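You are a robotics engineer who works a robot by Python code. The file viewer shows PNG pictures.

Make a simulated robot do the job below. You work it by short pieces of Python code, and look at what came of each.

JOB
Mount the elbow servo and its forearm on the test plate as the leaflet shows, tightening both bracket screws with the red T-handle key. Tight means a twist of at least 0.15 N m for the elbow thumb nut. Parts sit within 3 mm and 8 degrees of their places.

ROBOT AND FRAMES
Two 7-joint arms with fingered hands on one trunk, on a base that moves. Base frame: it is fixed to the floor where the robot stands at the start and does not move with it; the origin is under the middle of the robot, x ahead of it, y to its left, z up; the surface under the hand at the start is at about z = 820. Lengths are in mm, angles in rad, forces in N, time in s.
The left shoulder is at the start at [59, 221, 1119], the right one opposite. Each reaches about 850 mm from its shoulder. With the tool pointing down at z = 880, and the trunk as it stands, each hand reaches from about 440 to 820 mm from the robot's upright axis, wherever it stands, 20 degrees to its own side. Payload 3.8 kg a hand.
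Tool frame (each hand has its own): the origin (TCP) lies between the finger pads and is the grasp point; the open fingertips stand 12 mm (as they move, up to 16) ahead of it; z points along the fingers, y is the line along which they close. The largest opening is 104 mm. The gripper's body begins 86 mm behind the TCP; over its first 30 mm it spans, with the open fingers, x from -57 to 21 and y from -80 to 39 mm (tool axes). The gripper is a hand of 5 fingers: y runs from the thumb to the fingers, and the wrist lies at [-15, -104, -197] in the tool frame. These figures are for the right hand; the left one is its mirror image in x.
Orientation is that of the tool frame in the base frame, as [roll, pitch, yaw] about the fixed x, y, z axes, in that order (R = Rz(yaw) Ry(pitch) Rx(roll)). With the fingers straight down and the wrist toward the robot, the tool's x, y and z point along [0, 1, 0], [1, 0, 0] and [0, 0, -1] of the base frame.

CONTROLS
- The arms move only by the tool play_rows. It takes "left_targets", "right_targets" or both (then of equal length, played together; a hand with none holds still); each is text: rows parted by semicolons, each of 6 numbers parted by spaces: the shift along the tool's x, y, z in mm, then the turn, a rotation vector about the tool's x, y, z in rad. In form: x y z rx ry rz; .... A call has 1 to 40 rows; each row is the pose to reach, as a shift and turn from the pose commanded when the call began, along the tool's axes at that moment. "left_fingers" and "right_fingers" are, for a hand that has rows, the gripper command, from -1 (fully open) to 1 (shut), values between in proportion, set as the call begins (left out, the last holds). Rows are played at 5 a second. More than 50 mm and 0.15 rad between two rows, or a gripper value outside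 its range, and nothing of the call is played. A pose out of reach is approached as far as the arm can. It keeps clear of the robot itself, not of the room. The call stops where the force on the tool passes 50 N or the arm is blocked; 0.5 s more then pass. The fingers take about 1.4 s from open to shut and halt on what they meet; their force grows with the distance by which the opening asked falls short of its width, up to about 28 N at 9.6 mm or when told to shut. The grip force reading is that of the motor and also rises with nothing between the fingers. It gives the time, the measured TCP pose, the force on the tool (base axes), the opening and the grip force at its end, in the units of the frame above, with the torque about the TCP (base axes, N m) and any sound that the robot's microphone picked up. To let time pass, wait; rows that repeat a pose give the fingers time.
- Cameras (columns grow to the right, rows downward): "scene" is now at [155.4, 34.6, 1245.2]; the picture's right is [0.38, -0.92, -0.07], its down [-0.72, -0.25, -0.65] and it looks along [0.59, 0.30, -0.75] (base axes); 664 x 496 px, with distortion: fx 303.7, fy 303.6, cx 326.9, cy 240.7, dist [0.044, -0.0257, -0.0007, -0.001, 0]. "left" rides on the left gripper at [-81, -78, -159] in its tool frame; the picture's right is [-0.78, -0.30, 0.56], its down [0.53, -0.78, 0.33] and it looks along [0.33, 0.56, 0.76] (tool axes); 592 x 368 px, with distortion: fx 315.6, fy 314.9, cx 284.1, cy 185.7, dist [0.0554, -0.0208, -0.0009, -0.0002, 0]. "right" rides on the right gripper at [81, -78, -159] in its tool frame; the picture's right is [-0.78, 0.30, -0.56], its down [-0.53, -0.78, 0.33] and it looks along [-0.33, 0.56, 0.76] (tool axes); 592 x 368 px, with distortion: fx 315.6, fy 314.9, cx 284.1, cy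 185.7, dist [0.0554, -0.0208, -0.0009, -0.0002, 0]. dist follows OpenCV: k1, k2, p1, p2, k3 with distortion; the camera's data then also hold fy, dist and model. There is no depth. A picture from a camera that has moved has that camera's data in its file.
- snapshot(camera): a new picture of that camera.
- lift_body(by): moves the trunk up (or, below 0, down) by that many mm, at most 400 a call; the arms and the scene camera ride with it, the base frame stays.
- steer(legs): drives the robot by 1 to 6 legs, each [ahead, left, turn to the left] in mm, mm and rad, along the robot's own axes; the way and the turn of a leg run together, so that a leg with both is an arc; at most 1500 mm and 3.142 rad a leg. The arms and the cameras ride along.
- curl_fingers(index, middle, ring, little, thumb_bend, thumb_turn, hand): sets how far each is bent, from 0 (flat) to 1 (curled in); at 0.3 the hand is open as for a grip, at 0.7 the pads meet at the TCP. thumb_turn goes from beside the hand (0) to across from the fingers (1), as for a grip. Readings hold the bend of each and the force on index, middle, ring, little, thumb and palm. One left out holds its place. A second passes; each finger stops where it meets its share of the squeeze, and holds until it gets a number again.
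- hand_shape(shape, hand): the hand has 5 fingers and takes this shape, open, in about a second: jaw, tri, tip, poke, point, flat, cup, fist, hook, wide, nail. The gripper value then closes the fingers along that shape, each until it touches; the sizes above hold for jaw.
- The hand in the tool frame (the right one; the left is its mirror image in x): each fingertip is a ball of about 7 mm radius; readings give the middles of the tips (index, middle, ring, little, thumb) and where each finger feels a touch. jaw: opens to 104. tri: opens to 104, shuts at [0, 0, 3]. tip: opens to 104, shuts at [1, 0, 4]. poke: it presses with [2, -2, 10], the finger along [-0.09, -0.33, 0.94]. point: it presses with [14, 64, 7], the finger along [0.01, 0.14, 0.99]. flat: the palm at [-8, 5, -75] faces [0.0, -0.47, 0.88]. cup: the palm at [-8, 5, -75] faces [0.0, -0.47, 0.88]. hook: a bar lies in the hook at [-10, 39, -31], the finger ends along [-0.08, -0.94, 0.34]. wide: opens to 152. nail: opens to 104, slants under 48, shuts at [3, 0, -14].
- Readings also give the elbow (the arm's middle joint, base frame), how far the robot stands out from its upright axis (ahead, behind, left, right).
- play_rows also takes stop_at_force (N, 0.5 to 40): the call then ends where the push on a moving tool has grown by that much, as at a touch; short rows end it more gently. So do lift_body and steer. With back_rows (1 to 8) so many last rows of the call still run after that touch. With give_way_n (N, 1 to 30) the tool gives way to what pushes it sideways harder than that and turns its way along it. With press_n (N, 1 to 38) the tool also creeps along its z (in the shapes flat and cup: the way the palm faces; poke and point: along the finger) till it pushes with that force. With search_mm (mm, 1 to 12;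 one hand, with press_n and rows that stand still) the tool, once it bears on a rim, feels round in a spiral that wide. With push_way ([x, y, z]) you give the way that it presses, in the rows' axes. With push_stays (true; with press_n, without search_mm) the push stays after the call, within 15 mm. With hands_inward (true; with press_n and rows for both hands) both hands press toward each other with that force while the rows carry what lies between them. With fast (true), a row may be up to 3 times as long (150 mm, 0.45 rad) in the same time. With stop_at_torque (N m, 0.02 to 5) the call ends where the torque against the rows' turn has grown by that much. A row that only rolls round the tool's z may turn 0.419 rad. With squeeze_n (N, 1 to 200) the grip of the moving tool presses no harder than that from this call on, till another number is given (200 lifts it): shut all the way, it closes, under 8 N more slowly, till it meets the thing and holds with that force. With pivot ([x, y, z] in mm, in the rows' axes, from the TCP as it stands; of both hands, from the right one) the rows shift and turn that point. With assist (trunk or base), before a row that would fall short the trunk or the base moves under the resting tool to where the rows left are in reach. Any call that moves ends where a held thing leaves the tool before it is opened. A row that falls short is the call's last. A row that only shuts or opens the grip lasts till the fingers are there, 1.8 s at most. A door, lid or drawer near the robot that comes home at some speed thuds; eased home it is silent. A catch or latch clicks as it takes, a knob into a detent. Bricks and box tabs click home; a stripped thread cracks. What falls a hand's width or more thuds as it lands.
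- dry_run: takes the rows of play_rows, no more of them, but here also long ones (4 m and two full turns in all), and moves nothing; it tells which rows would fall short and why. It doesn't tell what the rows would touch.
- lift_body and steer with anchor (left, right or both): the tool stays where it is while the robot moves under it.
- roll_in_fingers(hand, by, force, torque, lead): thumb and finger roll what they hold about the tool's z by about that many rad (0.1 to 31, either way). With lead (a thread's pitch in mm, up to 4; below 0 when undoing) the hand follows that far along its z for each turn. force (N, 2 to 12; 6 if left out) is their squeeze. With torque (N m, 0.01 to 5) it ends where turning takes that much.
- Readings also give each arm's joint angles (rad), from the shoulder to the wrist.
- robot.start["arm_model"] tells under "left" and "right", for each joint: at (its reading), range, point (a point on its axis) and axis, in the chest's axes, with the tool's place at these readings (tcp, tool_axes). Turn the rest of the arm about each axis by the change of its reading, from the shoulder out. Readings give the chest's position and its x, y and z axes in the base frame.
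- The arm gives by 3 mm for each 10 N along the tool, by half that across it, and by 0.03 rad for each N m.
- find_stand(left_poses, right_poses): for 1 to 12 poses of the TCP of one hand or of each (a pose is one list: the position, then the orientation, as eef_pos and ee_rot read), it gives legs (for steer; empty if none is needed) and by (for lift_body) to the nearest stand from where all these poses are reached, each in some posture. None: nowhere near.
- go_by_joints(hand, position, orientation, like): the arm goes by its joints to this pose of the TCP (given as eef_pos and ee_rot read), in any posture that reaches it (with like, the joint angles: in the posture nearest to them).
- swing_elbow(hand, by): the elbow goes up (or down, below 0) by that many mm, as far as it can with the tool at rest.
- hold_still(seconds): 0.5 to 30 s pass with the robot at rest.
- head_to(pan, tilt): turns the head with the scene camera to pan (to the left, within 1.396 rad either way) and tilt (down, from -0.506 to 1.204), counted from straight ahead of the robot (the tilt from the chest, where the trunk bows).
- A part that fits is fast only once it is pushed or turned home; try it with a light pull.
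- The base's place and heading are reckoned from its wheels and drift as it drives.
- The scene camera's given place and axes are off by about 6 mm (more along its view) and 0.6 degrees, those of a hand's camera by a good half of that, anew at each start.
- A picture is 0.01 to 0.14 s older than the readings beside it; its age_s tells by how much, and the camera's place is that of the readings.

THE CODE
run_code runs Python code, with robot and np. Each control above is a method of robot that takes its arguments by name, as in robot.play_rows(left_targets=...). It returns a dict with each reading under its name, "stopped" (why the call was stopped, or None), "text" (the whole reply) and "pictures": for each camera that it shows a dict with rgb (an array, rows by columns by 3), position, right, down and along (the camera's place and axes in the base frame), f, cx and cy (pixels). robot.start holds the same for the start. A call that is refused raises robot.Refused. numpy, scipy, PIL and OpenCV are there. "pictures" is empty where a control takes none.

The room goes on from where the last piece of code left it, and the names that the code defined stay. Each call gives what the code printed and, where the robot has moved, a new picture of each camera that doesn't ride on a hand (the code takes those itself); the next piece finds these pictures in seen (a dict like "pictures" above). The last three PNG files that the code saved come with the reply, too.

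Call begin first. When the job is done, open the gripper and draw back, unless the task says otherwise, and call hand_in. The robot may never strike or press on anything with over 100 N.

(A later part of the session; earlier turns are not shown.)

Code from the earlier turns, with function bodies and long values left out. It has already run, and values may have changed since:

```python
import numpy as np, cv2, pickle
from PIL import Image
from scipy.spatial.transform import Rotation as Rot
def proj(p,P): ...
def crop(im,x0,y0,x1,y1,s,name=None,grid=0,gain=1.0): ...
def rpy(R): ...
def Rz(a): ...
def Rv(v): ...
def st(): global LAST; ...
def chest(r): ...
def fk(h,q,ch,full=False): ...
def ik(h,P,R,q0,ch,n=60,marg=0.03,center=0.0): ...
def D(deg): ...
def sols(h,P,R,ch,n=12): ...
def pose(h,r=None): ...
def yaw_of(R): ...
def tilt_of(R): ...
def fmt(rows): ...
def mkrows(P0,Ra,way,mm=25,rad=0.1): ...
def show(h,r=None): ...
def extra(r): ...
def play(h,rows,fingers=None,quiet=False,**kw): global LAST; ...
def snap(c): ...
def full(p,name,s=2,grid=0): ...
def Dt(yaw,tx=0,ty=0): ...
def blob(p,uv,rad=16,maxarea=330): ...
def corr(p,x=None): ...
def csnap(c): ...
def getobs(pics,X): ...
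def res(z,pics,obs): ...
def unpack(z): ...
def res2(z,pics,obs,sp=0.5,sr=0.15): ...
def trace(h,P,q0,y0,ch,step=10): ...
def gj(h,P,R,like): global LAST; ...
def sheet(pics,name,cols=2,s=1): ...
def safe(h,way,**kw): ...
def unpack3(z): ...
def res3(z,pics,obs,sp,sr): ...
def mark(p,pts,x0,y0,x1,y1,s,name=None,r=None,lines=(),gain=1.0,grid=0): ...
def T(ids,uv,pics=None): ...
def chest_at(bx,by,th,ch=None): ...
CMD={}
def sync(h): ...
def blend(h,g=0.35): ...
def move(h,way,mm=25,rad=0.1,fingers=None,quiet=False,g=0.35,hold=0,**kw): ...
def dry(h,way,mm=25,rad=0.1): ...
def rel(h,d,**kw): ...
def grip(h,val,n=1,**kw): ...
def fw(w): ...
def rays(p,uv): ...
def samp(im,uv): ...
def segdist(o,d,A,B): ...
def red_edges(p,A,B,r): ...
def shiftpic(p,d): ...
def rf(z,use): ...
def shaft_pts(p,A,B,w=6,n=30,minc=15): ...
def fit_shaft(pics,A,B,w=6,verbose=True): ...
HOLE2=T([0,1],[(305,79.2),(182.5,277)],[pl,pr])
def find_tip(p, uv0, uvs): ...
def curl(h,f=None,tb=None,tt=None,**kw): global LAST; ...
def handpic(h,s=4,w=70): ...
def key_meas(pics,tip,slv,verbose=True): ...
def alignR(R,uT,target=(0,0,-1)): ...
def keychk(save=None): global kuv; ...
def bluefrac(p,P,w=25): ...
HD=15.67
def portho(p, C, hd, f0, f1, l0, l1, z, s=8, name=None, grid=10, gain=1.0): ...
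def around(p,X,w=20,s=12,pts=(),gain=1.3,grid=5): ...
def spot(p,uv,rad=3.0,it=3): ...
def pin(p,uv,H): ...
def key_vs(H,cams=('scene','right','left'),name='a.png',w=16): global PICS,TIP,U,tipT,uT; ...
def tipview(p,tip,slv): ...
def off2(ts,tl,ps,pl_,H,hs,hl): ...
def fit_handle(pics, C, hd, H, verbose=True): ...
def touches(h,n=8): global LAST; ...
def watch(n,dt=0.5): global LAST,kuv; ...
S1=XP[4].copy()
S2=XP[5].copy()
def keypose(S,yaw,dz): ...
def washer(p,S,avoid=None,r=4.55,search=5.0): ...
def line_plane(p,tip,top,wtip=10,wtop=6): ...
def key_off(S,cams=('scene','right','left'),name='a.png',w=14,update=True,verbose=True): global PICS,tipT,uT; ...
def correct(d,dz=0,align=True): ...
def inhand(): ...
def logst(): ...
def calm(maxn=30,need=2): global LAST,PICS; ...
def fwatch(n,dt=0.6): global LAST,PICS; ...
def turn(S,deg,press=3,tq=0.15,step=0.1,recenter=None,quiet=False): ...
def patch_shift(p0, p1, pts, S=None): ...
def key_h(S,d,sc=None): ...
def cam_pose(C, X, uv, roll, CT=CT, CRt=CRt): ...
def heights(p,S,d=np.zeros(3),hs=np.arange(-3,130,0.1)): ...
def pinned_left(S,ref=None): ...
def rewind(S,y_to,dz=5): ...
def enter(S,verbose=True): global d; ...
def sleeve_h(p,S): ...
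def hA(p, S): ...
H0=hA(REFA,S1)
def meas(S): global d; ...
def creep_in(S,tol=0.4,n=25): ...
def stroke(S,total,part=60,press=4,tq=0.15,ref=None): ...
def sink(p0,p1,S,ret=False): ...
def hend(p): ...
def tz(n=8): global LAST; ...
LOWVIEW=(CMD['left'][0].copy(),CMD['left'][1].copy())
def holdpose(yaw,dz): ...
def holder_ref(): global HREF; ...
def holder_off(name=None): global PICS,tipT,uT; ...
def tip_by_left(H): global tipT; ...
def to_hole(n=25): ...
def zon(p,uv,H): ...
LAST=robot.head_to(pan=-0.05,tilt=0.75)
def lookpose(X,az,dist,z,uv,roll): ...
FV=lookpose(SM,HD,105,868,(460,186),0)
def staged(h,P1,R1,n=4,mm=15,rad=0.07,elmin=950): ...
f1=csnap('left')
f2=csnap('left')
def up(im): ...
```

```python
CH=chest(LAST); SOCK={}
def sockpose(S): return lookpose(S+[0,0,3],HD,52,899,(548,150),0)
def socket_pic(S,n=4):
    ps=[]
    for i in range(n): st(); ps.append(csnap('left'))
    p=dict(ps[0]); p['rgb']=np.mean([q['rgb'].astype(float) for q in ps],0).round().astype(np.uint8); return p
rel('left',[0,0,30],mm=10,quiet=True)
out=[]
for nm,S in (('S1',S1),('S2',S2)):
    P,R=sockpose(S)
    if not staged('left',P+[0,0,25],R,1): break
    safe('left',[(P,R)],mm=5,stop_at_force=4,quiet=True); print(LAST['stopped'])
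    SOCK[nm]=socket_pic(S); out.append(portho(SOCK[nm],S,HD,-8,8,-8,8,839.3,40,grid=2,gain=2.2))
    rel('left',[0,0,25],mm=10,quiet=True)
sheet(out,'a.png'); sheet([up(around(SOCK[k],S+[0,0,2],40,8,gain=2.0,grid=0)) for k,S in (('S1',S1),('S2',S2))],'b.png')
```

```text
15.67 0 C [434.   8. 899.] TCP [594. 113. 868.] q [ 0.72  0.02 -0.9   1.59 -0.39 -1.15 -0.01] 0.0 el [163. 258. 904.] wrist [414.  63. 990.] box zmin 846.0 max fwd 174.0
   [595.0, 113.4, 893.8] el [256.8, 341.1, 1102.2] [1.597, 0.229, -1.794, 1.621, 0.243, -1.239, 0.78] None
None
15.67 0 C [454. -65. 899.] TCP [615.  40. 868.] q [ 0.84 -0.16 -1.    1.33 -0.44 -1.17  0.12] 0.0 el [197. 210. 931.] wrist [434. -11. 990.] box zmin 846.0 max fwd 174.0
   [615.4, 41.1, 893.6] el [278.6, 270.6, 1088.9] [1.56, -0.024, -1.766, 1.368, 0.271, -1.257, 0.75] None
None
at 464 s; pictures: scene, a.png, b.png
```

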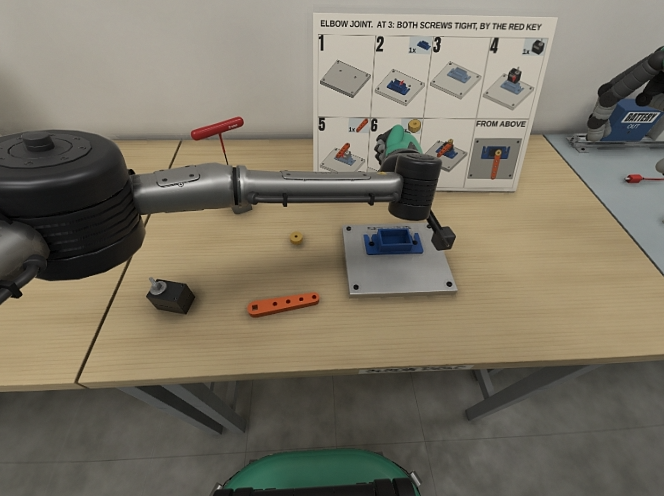

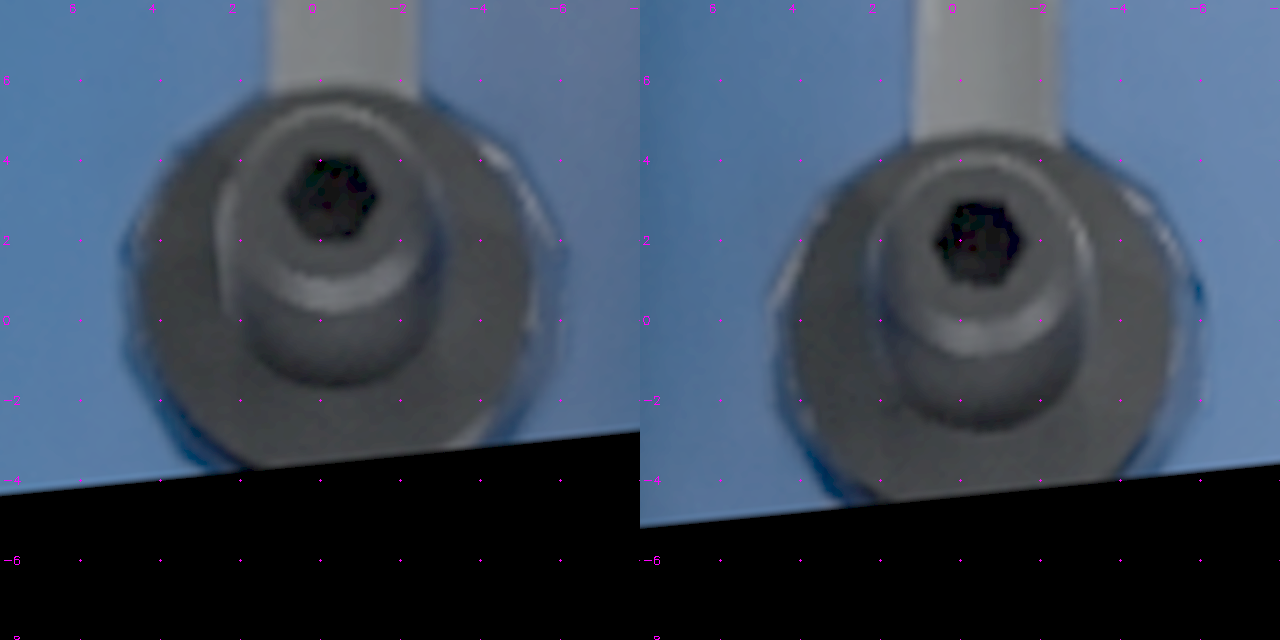

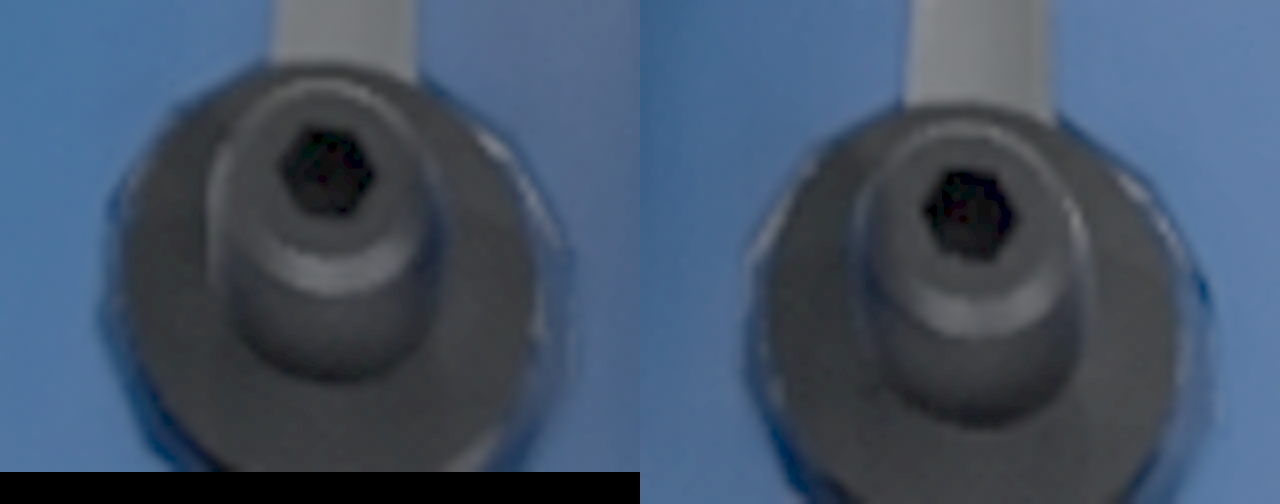

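```python
staged('left',np.array([480,90,950.]),D(-35),3)
safe('left',[([400,200,950],D(-45)),([400,430,960],D(-55)),([470,470,970],D(-60))],mm=30,quiet=True); show('left')
LAST=robot.head_to(pan=0.25,tilt=0.65)
safe('right',[([520,280,1075],D(45))],mm=35,quiet=True,fingers=fw(44)); move('right',[([527,290,1028],D(48))],mm=12,quiet=True); st(); show('right')
PICS=[csnap(c) for c in ('scene','right','left')]
KC,RK,E1,E2=fit_handle(PICS[1:],[530,290,988],140,HOLE2); KC,RK,E1,E2=fit_handle(PICS[1:],KC,yaw_of(RK)+90,HOLE2); print(yaw_of(RK),tilt_of(RK))
sheet([mark(p,[E1,E2,HOLE2],*(proj(p,KC+[0,0,-30])[0]-[80,60]),*(proj(p,KC+[0,0,-30])[0]+[80,60]),4,lines=[[E1,E2],[KC,HOLE2]]) for p in PICS],'a.png',2)
```

```text
[569.5, 56.7, 911.7] el [257.9, 328.8, 1079.4] [1.506, 0.201, -1.543, 1.637, 0.471, -1.258, 0.616] None
   [523.7, 73.7, 931.2] el [231.5, 383.1, 1083.4] [1.499, 0.389, -1.405, 1.796, 0.803, -1.213, 0.524] None
   [479.4, 88.9, 951.4] el [205.1, 415.1, 1078.4] [1.454, 0.536, -1.264, 1.871, 1.141, -1.203, 0.421] None
[left] t=475.1 P=[471.4 470.5 968.6] yaw=-60.0 tilt=0.3 F=[-0.2, 0.3, -0.1] T=[0.01, 0.04, -0.01] w=0.1 ff=[0.1, 0.0, 0.1, 0.1, 0.1, 0.1] el=[120.2, 486.0, 1106.5] stop=None
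[right] t=481.4 P=[ 528.2  289.2 1029.3] yaw=47.8 tilt=0.2 F=[-0.6, -0.2, -0.5] T=[0.0, 0.0, 0.0] w=44.1 ff=[0.0, 0.0, 0.1, 0.1, 0.1, 0.0] el=[387.2, -113.2, 1175.1] stop=None
handle [528.974 286.754 987.949] 140.8 [198, 98] 0.37
handle [528.974 286.754 987.949] 140.8 [198, 98] 0.37
50.846868071827245 1.8264387328035756
at 481 s; pictures: scene, a.png
```

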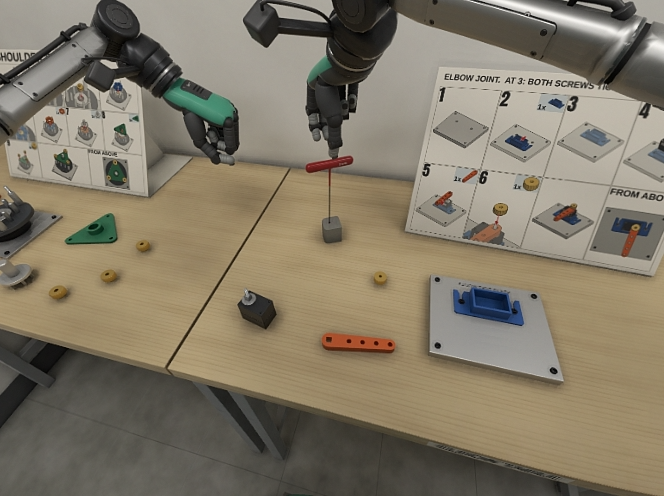

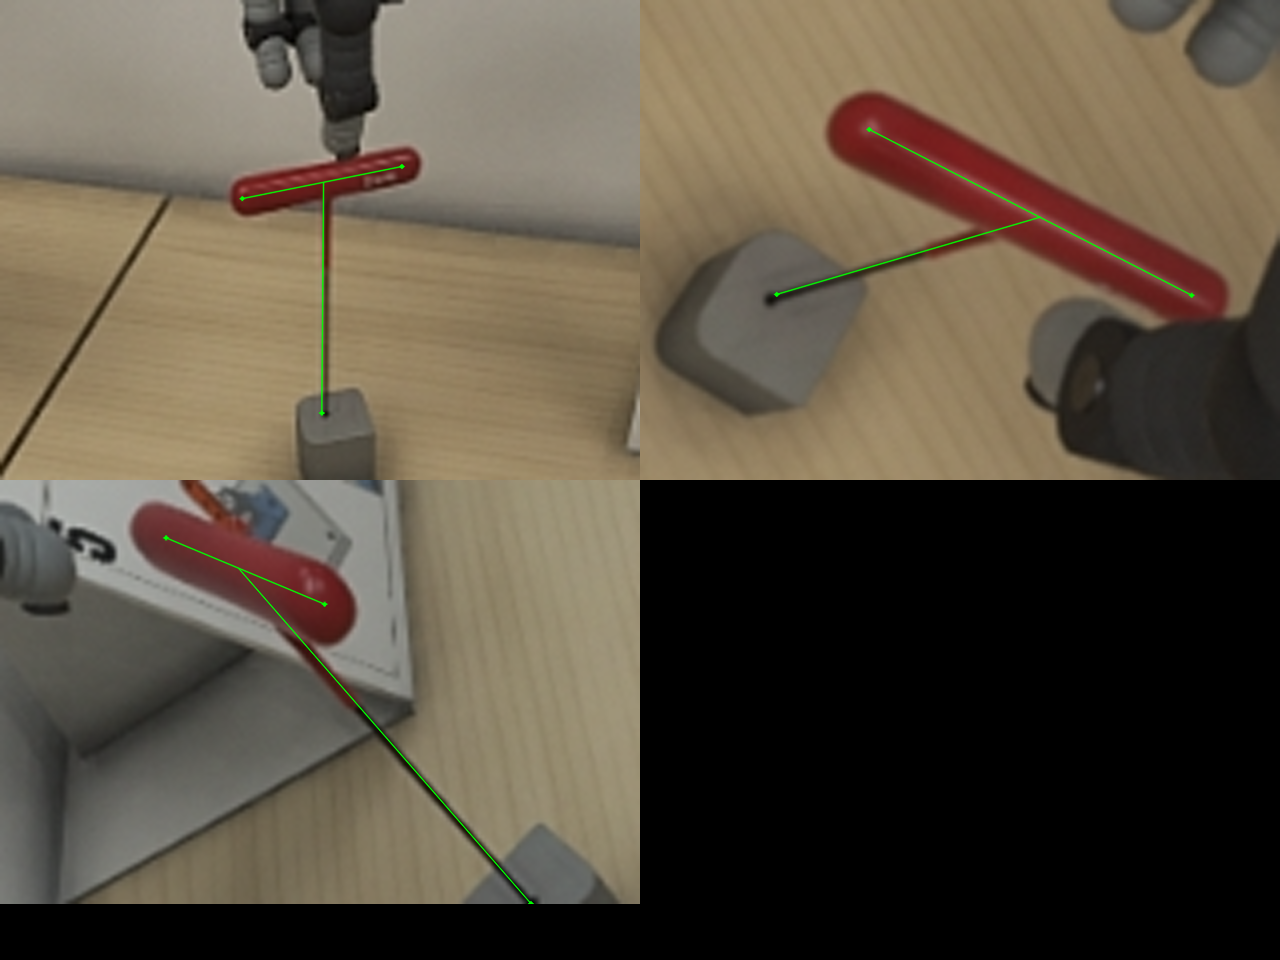

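```python
import os,glob,time
import inspect
st();show('right');show('left')
print(KC,yaw_of(RK),tilt_of(RK),RK)
print(LAST['text'])
pics=[csnap(c) for c in('scene','right','left')]
sheet([crop(p,0,0,9999,9999,1) for p in pics],'a.png',2)
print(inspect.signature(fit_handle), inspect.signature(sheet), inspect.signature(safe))
```

```text
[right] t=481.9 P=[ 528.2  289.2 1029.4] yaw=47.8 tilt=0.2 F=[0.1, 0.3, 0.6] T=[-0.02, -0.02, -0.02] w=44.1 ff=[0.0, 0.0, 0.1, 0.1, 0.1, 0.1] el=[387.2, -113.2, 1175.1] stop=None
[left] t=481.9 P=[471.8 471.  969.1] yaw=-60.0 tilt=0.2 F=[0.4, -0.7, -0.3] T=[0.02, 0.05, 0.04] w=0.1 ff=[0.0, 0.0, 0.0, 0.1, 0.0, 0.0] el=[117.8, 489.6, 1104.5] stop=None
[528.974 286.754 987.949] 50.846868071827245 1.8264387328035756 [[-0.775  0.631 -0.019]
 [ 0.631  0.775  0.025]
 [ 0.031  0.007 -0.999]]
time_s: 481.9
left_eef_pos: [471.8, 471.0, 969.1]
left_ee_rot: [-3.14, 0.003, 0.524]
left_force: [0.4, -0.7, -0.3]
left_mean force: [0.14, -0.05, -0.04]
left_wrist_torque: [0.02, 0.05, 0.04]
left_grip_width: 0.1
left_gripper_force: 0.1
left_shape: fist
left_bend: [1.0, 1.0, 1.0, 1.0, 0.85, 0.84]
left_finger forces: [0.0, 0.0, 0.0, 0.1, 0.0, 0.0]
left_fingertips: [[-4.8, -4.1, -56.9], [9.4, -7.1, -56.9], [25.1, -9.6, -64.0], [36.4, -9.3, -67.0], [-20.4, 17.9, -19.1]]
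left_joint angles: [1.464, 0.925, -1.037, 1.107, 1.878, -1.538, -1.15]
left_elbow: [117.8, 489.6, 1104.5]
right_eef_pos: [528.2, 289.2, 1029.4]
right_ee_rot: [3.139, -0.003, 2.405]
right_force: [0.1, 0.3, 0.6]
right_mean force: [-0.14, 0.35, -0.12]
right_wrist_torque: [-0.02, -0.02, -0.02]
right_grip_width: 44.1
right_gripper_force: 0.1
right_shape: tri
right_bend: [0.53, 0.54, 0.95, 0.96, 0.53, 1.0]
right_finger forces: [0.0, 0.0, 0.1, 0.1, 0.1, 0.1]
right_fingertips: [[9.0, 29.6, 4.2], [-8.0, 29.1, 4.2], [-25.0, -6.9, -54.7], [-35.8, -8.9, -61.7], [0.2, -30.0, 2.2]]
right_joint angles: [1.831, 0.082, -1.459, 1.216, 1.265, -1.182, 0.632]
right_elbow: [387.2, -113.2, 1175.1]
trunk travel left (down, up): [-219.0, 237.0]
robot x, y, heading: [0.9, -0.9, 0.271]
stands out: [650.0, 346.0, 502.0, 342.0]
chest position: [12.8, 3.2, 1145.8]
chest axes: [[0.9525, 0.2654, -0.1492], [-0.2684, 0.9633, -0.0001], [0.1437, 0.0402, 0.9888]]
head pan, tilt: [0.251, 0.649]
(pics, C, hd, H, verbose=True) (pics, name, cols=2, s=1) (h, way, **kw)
at 482 s; pictures: scene, a.png
```

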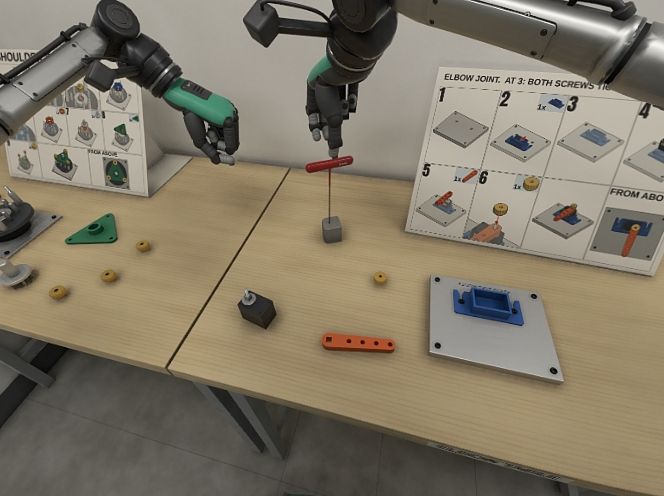

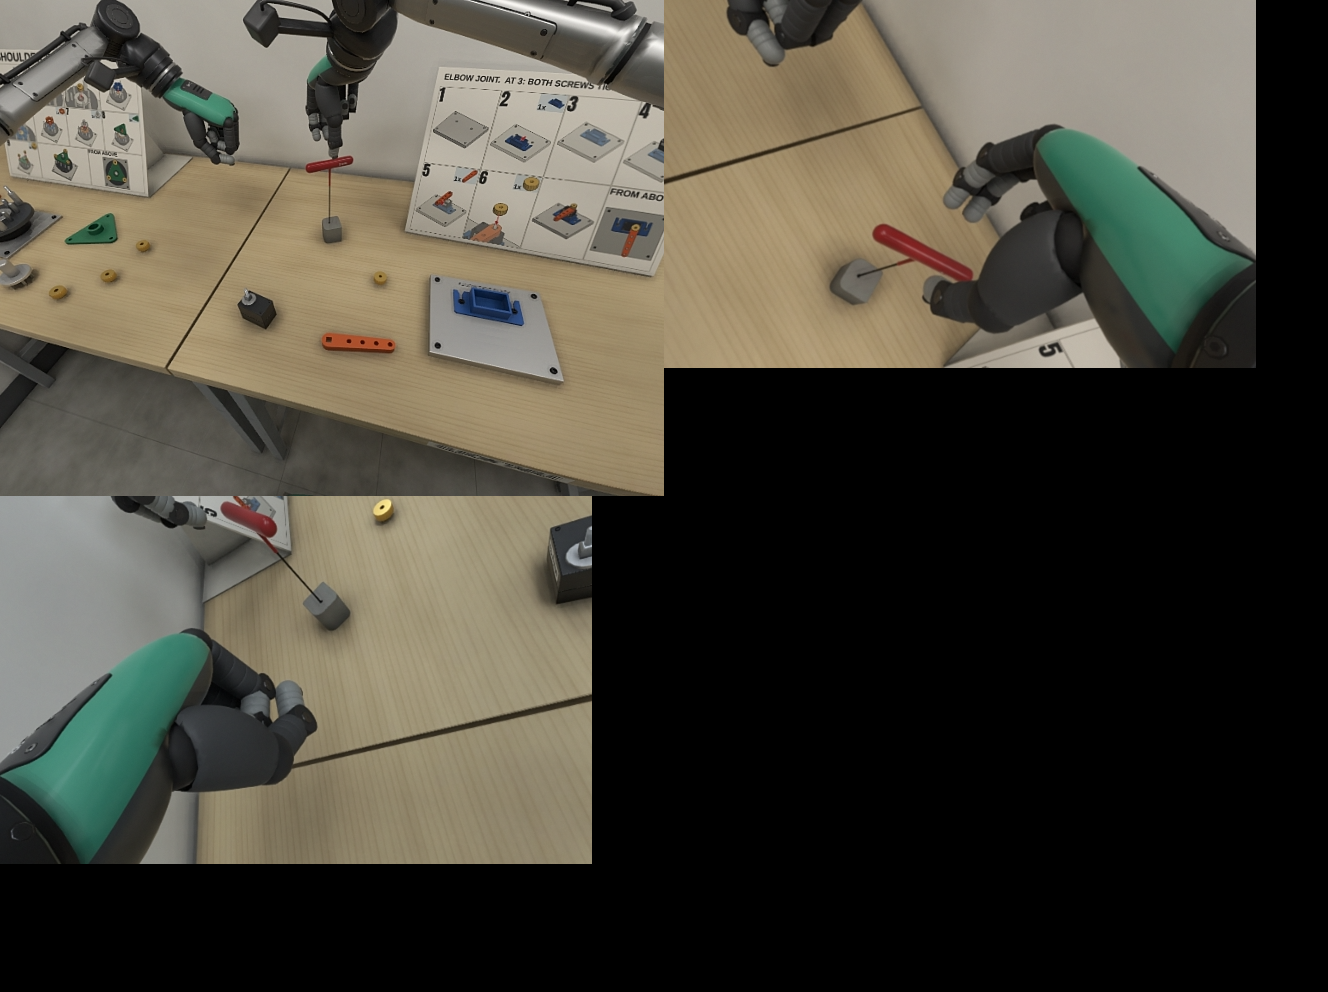

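```python
kz=RK[:,2]
PG=KC-kz*4.8
print(PG)
sync('right')
r=move('right',[(PG-kz*25,RK)],mm=10,rad=0.05,hold=1)
r=move('right',[(PG,RK)],mm=5,hold=2,stop_at_force=4)
P,R=pose('right');print(R.T@(KC-P))
pics=[csnap(c) for c in('scene','right','left')]
sheet([around(p,KC,50,5) for p in pics],'a.png',3)
```

```text
[529.067 286.632 992.747]
[right] t=482.9 P=[ 529.9  285.  1018. ] yaw=50.7 tilt=1.7 F=[-0.1, -0.6, -0.8] T=[0.01, 0.0, 0.0] w=44.1 ff=[0.0, 0.1, 0.1, 0.0, 0.0, 0.0] el=[393.3, -124.7, 1167.2] stop=None
   > right joints allow a turn about the tool's z of: [1.222, -1.047]
[right] t=484.7 P=[530.4 287.1 992.2] yaw=50.7 tilt=1.7 F=[0.0, 0.8, 0.0] T=[-0.02, 0.0, -0.01] w=44.1 ff=[0.0, 0.1, 0.1, 0.0, 0.1, 0.1] el=[392.9, -127.1, 1152.6] stop=None
   > left_mean force: [-0.26, -0.07, 0.31]
   > right_mean force: [0.15, 0.31, -0.03]
   > right joints allow a turn about the tool's z of: [1.222, -1.047]
[ 0.765 -1.216  4.261]
at 485 s; pictures: scene, a.png
```

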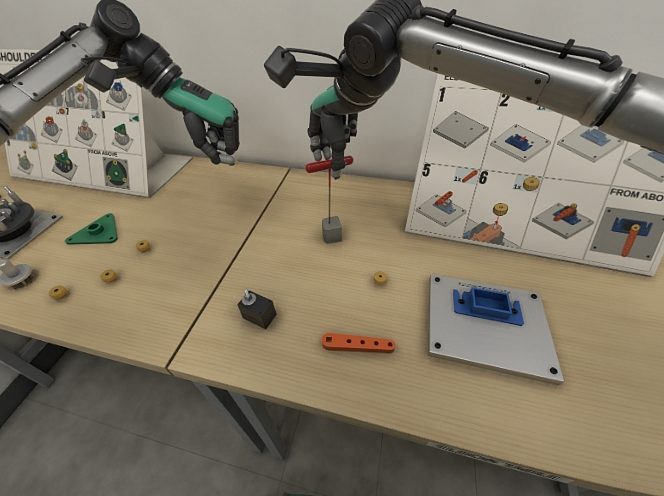

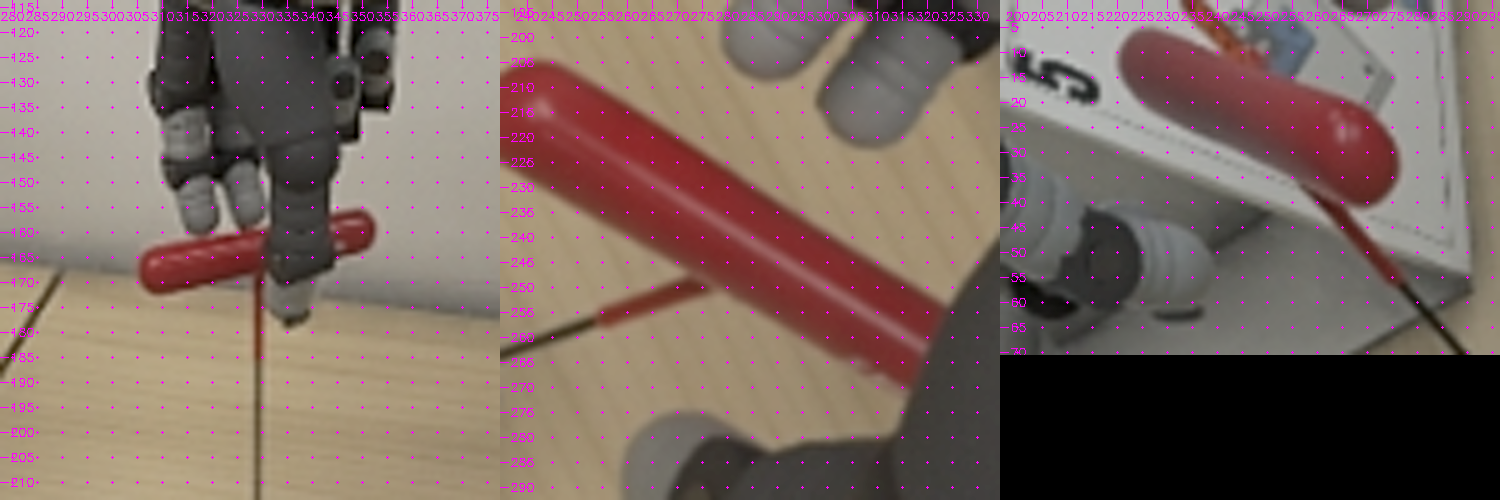

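```python
r=rel('right',R@np.array([0.5,-0.8,0]),hold=2,g=0,quiet=True)
P,R=pose('right');print(R.T@(KC-P))
r=grip('right',fw(22),3,quiet=True)
P,R=pose('right');print(R.T@(KC-P),LAST['right_fingertips'])
r=grip('right',1,3,squeeze_n=12)
touches('right')
pics=[csnap(c) for c in('scene','right','left')]
sheet([around(p,KC,50,5) for p in pics],'a.png',3)
```

```text
[ 0.837 -1.282  4.463]
[ 0.978 -1.268  4.467] [[9.0, 18.4, 4.2], [-9.0, 17.4, 3.9], [-25.0, -6.9, -54.7], [-35.8, -8.9, -61.7], [0.8, -18.7, 2.9]]
[right] t=488.3 P=[529.9 286.7 992.2] yaw=50.7 tilt=1.7 F=[-0.9, -0.4, 0.9] T=[0.03, -0.01, 0.0] w=7.9 ff=[6.0, 4.4, 0.0, 0.0, 10.6, 0.1] el=[398.7, -123.7, 1153.7] stop=None
   > left_mean force: [-0.02, 0.2, 0.1]
   > right_mean force: [-0.02, -0.13, 0.21]
   > right_touch: [[8.8, 5.1, 3.1], [-10.4, 5.7, 2.9], -, -, [0.2, -5.8, 2.7]]
   > right joints allow a turn about the tool's z of: [1.222, -1.047]
touch [[8.0, 5.4, 3.0], [-9.8, 5.9, 3.2], [nan, nan, nan], [nan, nan, nan], [0.1, -5.8, 3.0]]
tips [[9.5, 10.6, 4.1], [-9.2, 11.2, 3.5], [-24.5, -4.7, -64.9], [-36.9, -5.9, -70.7], [0.3, -11.9, 2.4]] [6.0, 4.8, 0.0, 0.1, 10.7, 0.0] 7.9
at 492 s; pictures: scene, a.png
```

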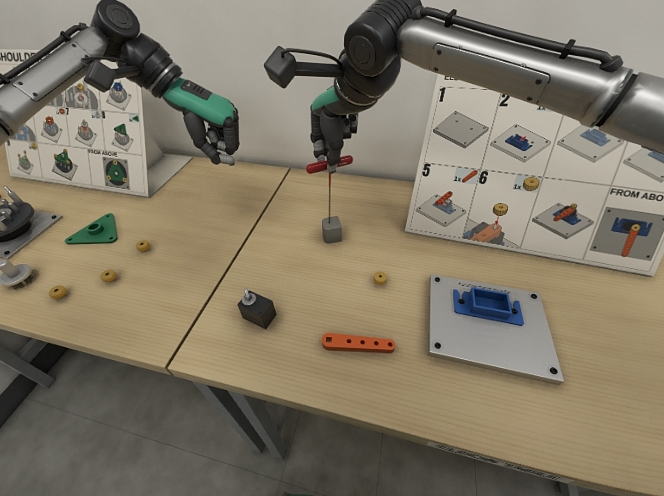

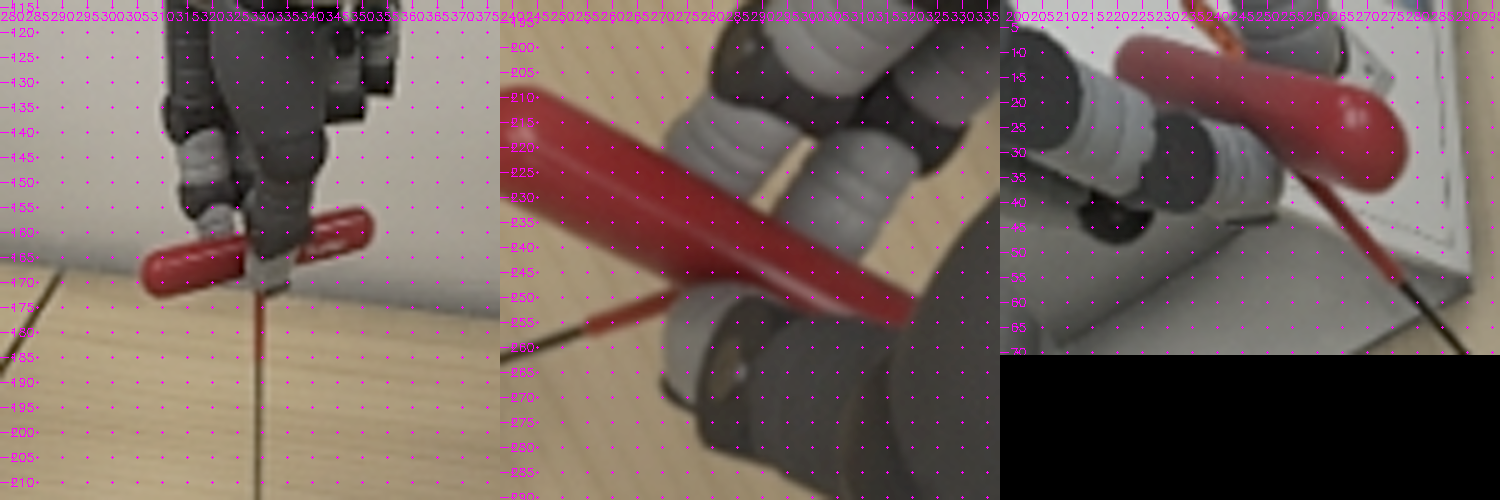

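```python
sync('right')
P,R=CMD['right']
r=move('right',[(P-kz*50,None)],mm=6,hold=1,stop_at_force=6)
touches('right',3)
P,R=pose('right');PICS=[csnap(c) for c in('scene','right','left')]
res=key_meas(PICS,P+R@[0,0,160],P+R@[0,0,48]);print(res)
sheet([crop(p,0,0,9999,9999,1) for p in PICS],'a.png',2)
```

```text
[right] t=495.0 P=[ 530.2  286.3 1042.8] yaw=50.7 tilt=1.7 F=[0.1, 0.1, -0.4] T=[0.0, 0.0, -0.03] w=8.0 ff=[5.7, 5.4, 0.0, 0.0, 11.2, 0.0] el=[392.9, -122.7, 1177.0] stop=None
   > right_touch: [[8.5, 5.5, 2.8], [-9.3, 6.1, 3.5], -, -, [-0.3, -6.8, 3.1]]
   > right joints allow a turn about the tool's z of: [1.222, -1.047]
touch [[8.2, 5.0, 3.8], [-9.4, 5.7, 3.2], [nan, nan, nan], [nan, nan, nan], [0.2, -6.9, 3.4]]
tips [[8.5, 10.7, 3.8], [-8.5, 12.0, 3.7], [-24.3, -4.8, -65.0], [-37.0, -5.8, -70.9], [0.3, -11.9, 2.4]] [5.6, 5.0, 0.1, 0.0, 10.5, 0.1] 7.3
tip [536.653 291.136 879.565] [0.09, 0.17, 0.1] dir [ 0.032  0.047 -0.998] [array([329.9, 212.7]), array([205. , 270.6]), array([304.2,  99.4])]
(array([536.653, 291.136, 879.565]), array([ 0.032,  0.047, -0.998]))
at 497 s; pictures: scene, a.png
```

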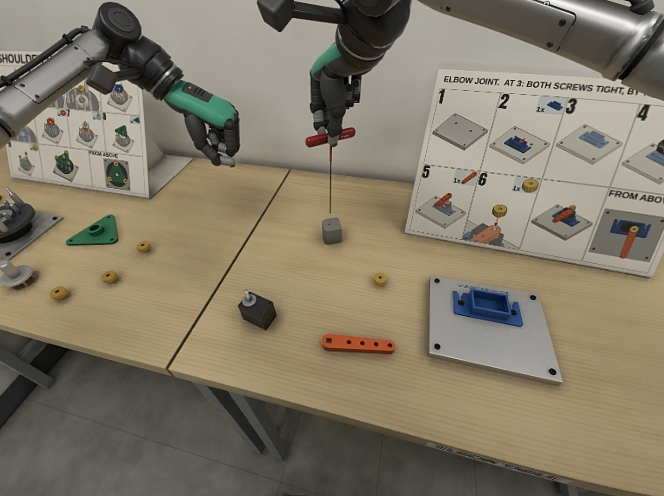

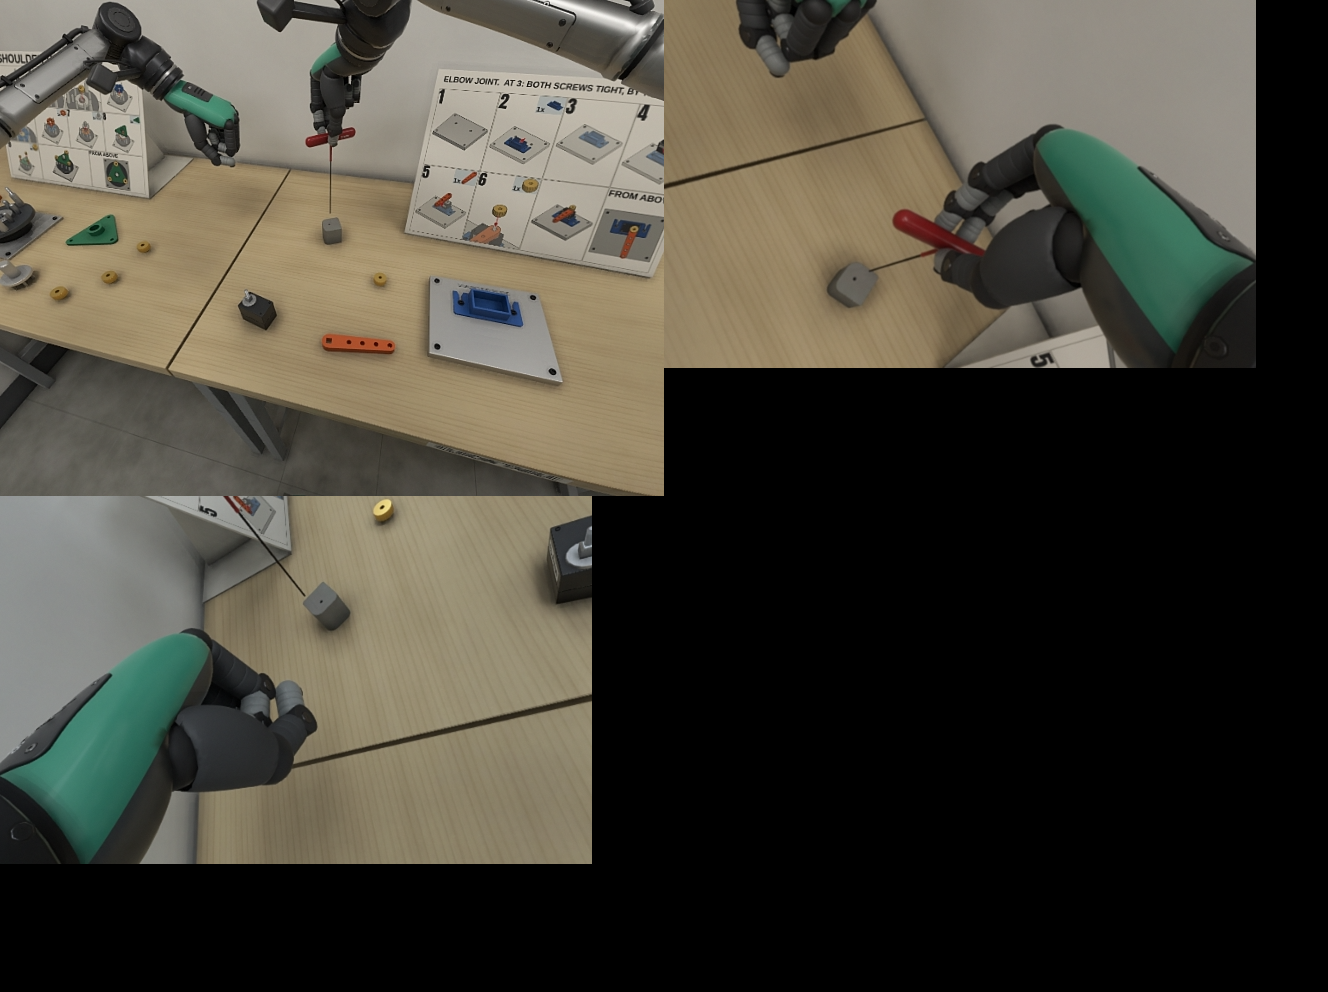

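```python
tipT=R.T@(res[0]-P);uT=R.T@res[1];print(tipT,uT)
Pk,Rk=keypose(S1,70,45);print(Pk)
print(dry('right',[(Pk,Rk)],mm=15,rad=0.06)['text'])
print(LOWVIEW,FV)
```

```text
[ -6.64    6.087 163.086] [-0.023  0.045  0.999]
[ 481.505   24.462 1044.804]
every row is in reach
right fingertips at the last pose, as now bent (base frame): [[478.0, 36.0, 1041.0], [494.0, 31.0, 1042.0], [507.0, 14.0, 1110.0], [518.0, 8.0, 1116.0], [478.0, 12.0, 1043.0]]
(array([562.079,  91.536, 869.725]), array([[ 0.685, -0.006,  0.728],
       [ 0.249, -0.938, -0.242],
       [ 0.684,  0.347, -0.641]])) (array([562.952,  42.69 , 907.701]), array([[ 0.009,  0.673,  0.74 ],
       [ 0.557, -0.618,  0.555],
       [ 0.831,  0.407, -0.38 ]]))
at 497 s; pictures: scene
```

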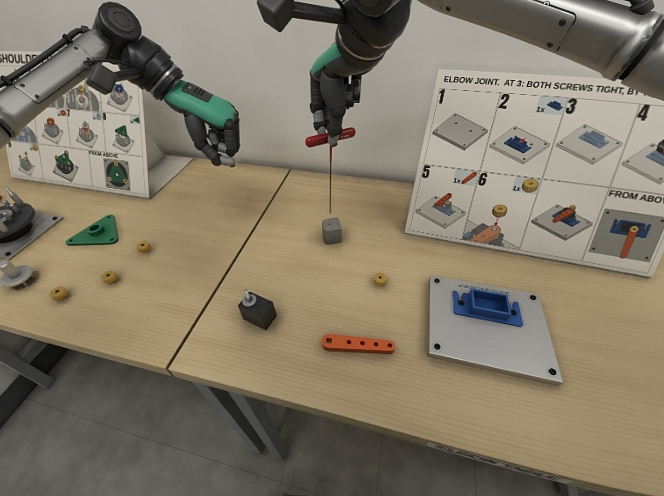

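```python
r=move('right',[(Pk,Rk)],mm=15,rad=0.06,hold=1)
Pk,Rk=keypose(S1,130,40);r=safe('right',[(Pk,Rk)],mm=15,rad=0.08)
Pk,Rk=keypose(S1,185,35);r=safe('right',[(Pk,Rk)],mm=15,rad=0.08)
sync('left')
r=safe('left',[((450,330,960),D(-65)),((480,230,945),D(-75)),((520,160,930),D(-80))],mm=20,rad=0.08)
LAST=robot.head_to(pan=-0.3,tilt=0.75)
```

```text
[right] t=500.7 P=[ 482.3   23.8 1045.5] yaw=70.0 tilt=3.0 F=[0.3, 0.1, 0.0] T=[0.0, -0.03, -0.02] w=7.9 ff=[6.0, 4.7, 0.1, 0.1, 10.7, 0.1] el=[352.6, -363.2, 1149.8] stop=None
   > right_touch: [[7.8, 5.6, 4.6], [-9.2, 5.7, 3.0], -, -, [-0.3, -6.6, 2.0]]
   > right joints allow a turn about the tool's z of: [3.316, -2.618]
[right] t=504.0 P=[ 481.4   20.2 1039.7] yaw=130.4 tilt=2.8 F=[0.1, 0.0, -0.2] T=[-0.01, 0.0, 0.0] w=7.9 ff=[6.1, 4.8, 0.1, 0.0, 10.7, 0.1] el=[383.5, -301.3, 1130.7] stop=None
   > right_touch: [[7.7, 4.8, 4.2], [-9.2, 5.6, 3.5], -, -, [0.2, -6.8, 2.8]]
   > right joints allow a turn about the tool's z of: [4.363, -1.745]
[right] t=506.8 P=[ 483.1   18.1 1033.8] yaw=-175.0 tilt=2.9 F=[0.0, 0.0, -0.9] T=[0.02, 0.03, -0.03] w=7.9 ff=[5.9, 4.6, 0.1, 0.0, 10.7, 0.1] el=[397.3, -227.3, 1200.7] stop=None
   > right_touch: [[7.6, 5.4, 4.8], [-8.6, 5.7, 3.3], -, -, [1.2, -6.7, 3.1]]
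   > right joints allow a turn about the tool's z of: [5.236, -0.873]
[left] t=511.0 P=[518.7 158.4 928.9] yaw=-80.0 tilt=0.2 F=[-0.4, 0.0, -0.2] T=[0.01, -0.01, -0.01] w=0.1 ff=[0.1, 0.0, 0.1, 0.1, 0.0, 0.1] el=[219.8, 401.8, 1075.8] stop=None
   > right_touch: [[7.6, 5.3, 4.2], [-9.2, 6.0, 2.6], -, -, [-0.2, -7.0, 2.9]]
   > left joints allow a turn about the tool's z of: [1.047, -1.92]
at 512 s; pictures: scene
```

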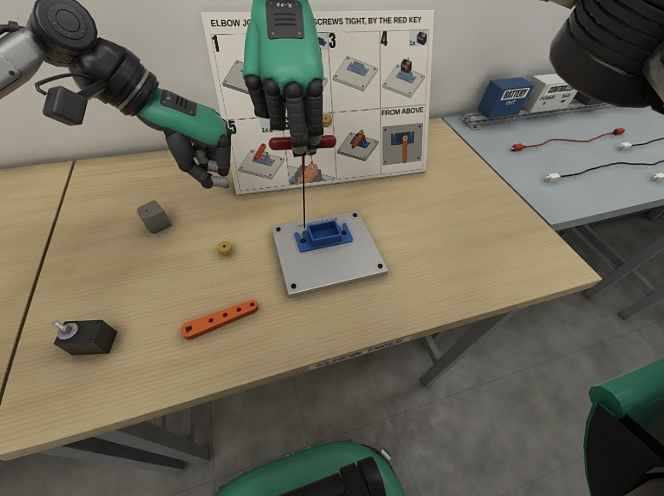

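```python
staged('left',*LOWVIEW)
show('left')
P,R=pose('right');PICS=[csnap(c) for c in('scene','right','left')]
res=key_meas(PICS,P+R@tipT,P+R@(tipT-uT*112));print(res, P+R@tipT)
sheet([crop(p,0,0,9999,9999,1) for p in PICS],'b.png',2)
d=key_off(S1)
```

```text
[528.7, 141.8, 915.7] el [201.3, 419.3, 1056.9] [1.351, 0.541, -1.169, 1.489, 1.688, -1.11, -0.958] None
   [539.6, 126.6, 900.0] el [178.1, 422.5, 1028.1] [1.23, 0.585, -1.141, 1.588, 1.618, -0.888, -1.065] None
   [552.1, 108.2, 885.0] el [162.4, 422.3, 1002.3] [1.103, 0.595, -1.119, 1.641, 1.559, -0.665, -1.208] None
   [561.5, 90.7, 869.8] el [146.4, 409.7, 968.5] [0.951, 0.56, -1.063, 1.627, 1.63, -0.485, -1.529] None
[left] t=518.2 P=[561.5  90.7 869.8] yaw=-90.6 tilt=50.0 F=[-0.4, 0.2, -0.5] T=[-0.02, -0.03, -0.01] w=0.1 ff=[0.1, 0.0, 0.0, 0.0, 0.1, 0.0] el=[146.4, 409.7, 968.5] stop=None
tip [484.403  15.88  871.105] [0.88, 0.37, 0.73] dir [-0.001 -0.027 -1.   ] [array([306.1, 227.5]), array([202. , 268.5]), array([310.9,  63.6])]
(array([484.403,  15.88 , 871.105]), array([-0.001, -0.027, -1.   ])) [484.279  20.388 870.487]
   scene: n=[-0.05  1.  ] off=-7.22 pts=54 e=0.04 nw=30
   right: n=[-0.7  -0.71] off=5.16 pts=45 e=0.02 nw=29
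   left: n=[-0.87 -0.49] off=3.79 pts=49 e=0.03 nw=31
offset [-0.22 -7.17] res [ 0.03  0.07 -0.05] dir [-0.001 -0.027 -1.   ] tip dz 34.0
at 518 s; pictures: scene, b.png, a.png
```

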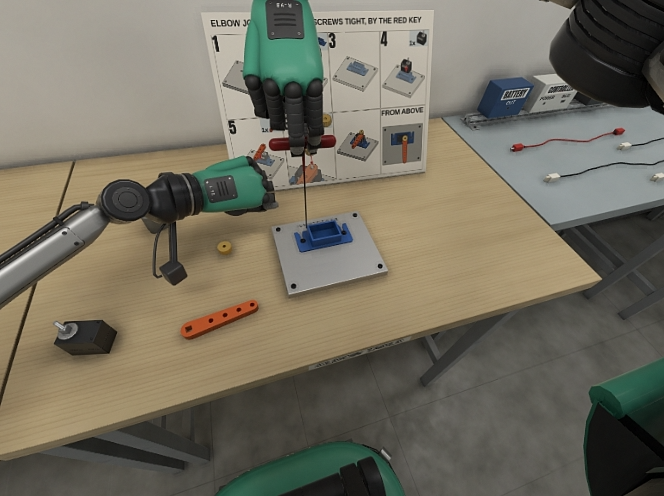

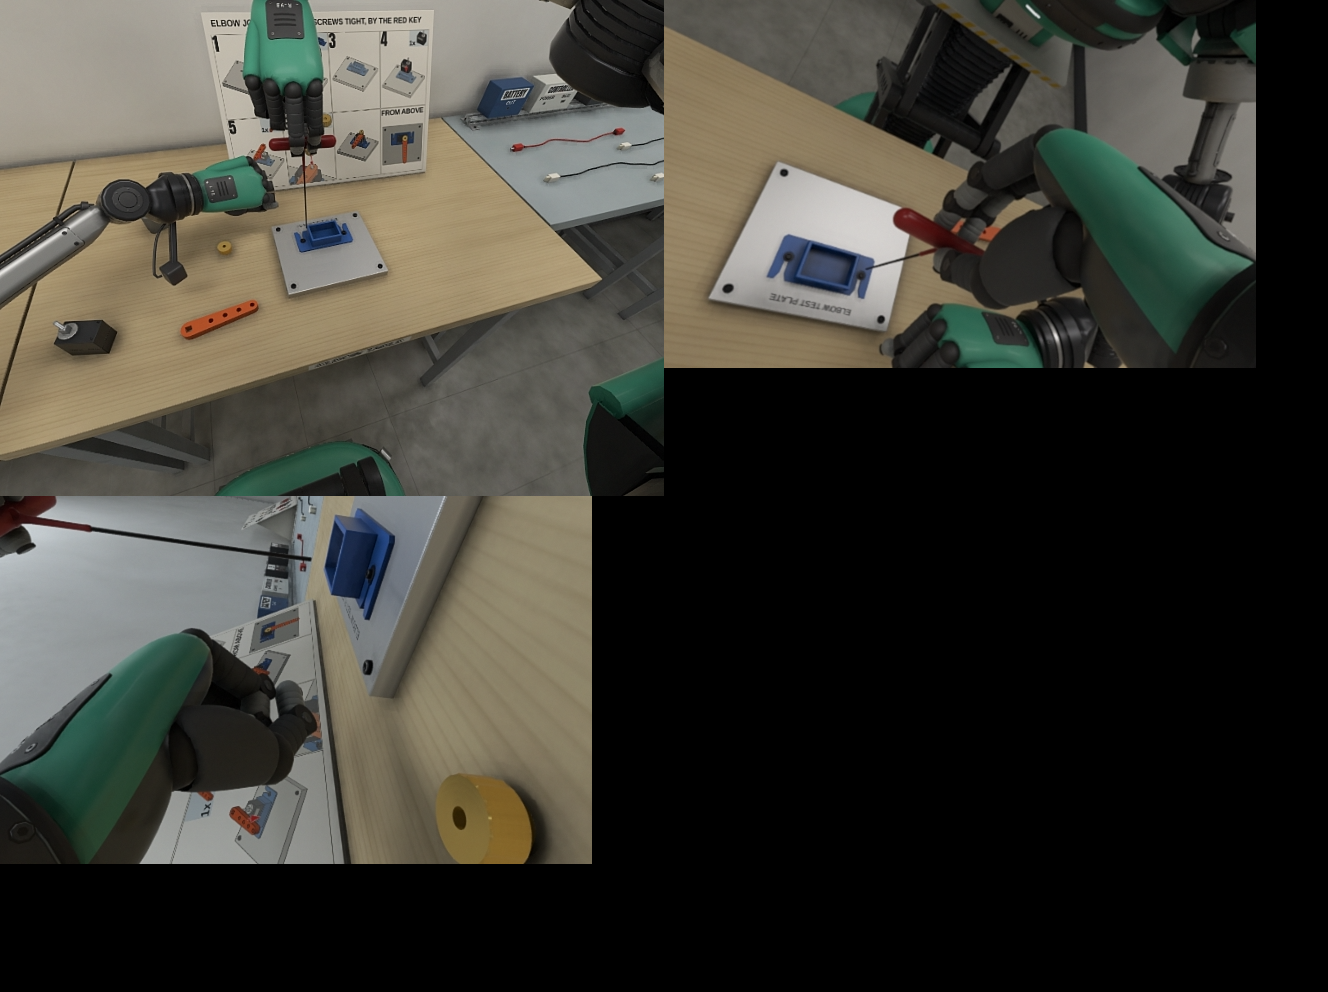

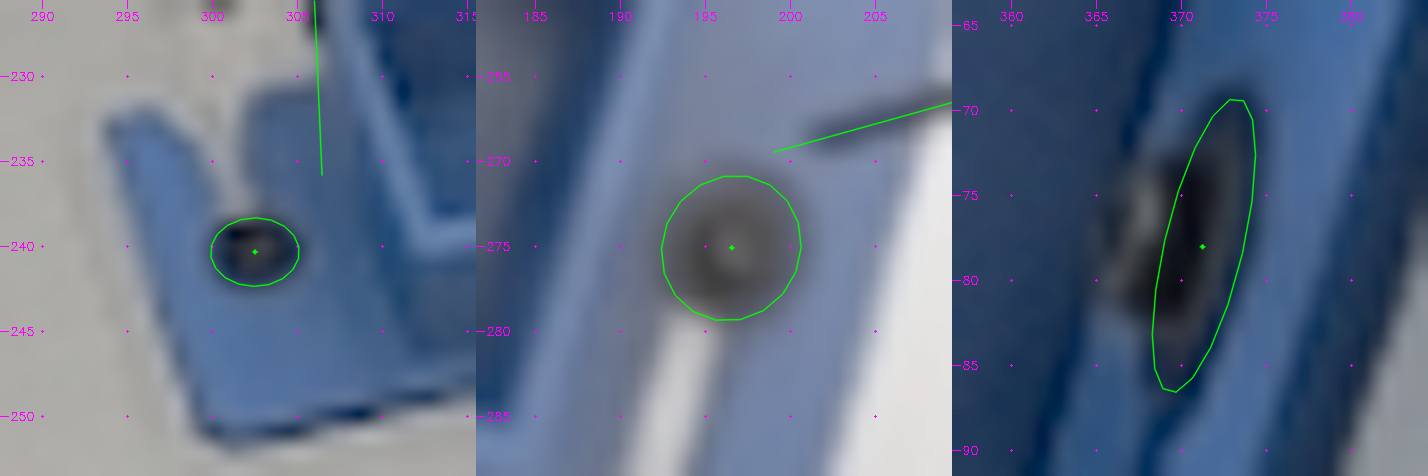

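```python
correct(d,0)
d=key_off(S1,verbose=False)
correct(d*0.8,-20)
d=key_off(S1,verbose=False)
correct(d*0.6,-4)
meas(S1)
print(H0)
```

```text
offset [-0.38  2.75] res [ 0.01 -0.01  0.01] dir [-0.002  0.004 -1.   ] tip dz 34.1
offset [-1.02  0.63] res [-0.01  0.02  0.01] dir [-0.003  0.006 -1.   ] tip dz 16.3
   t=521.5 off=[-0.26 -1.41] h=126.57 Fz=0.1 zc=1010.5 dir=[-0.    -0.008] ff=[5.9, 4.4]
117.53131729384694
at 521 s; pictures: scene, a.png
```

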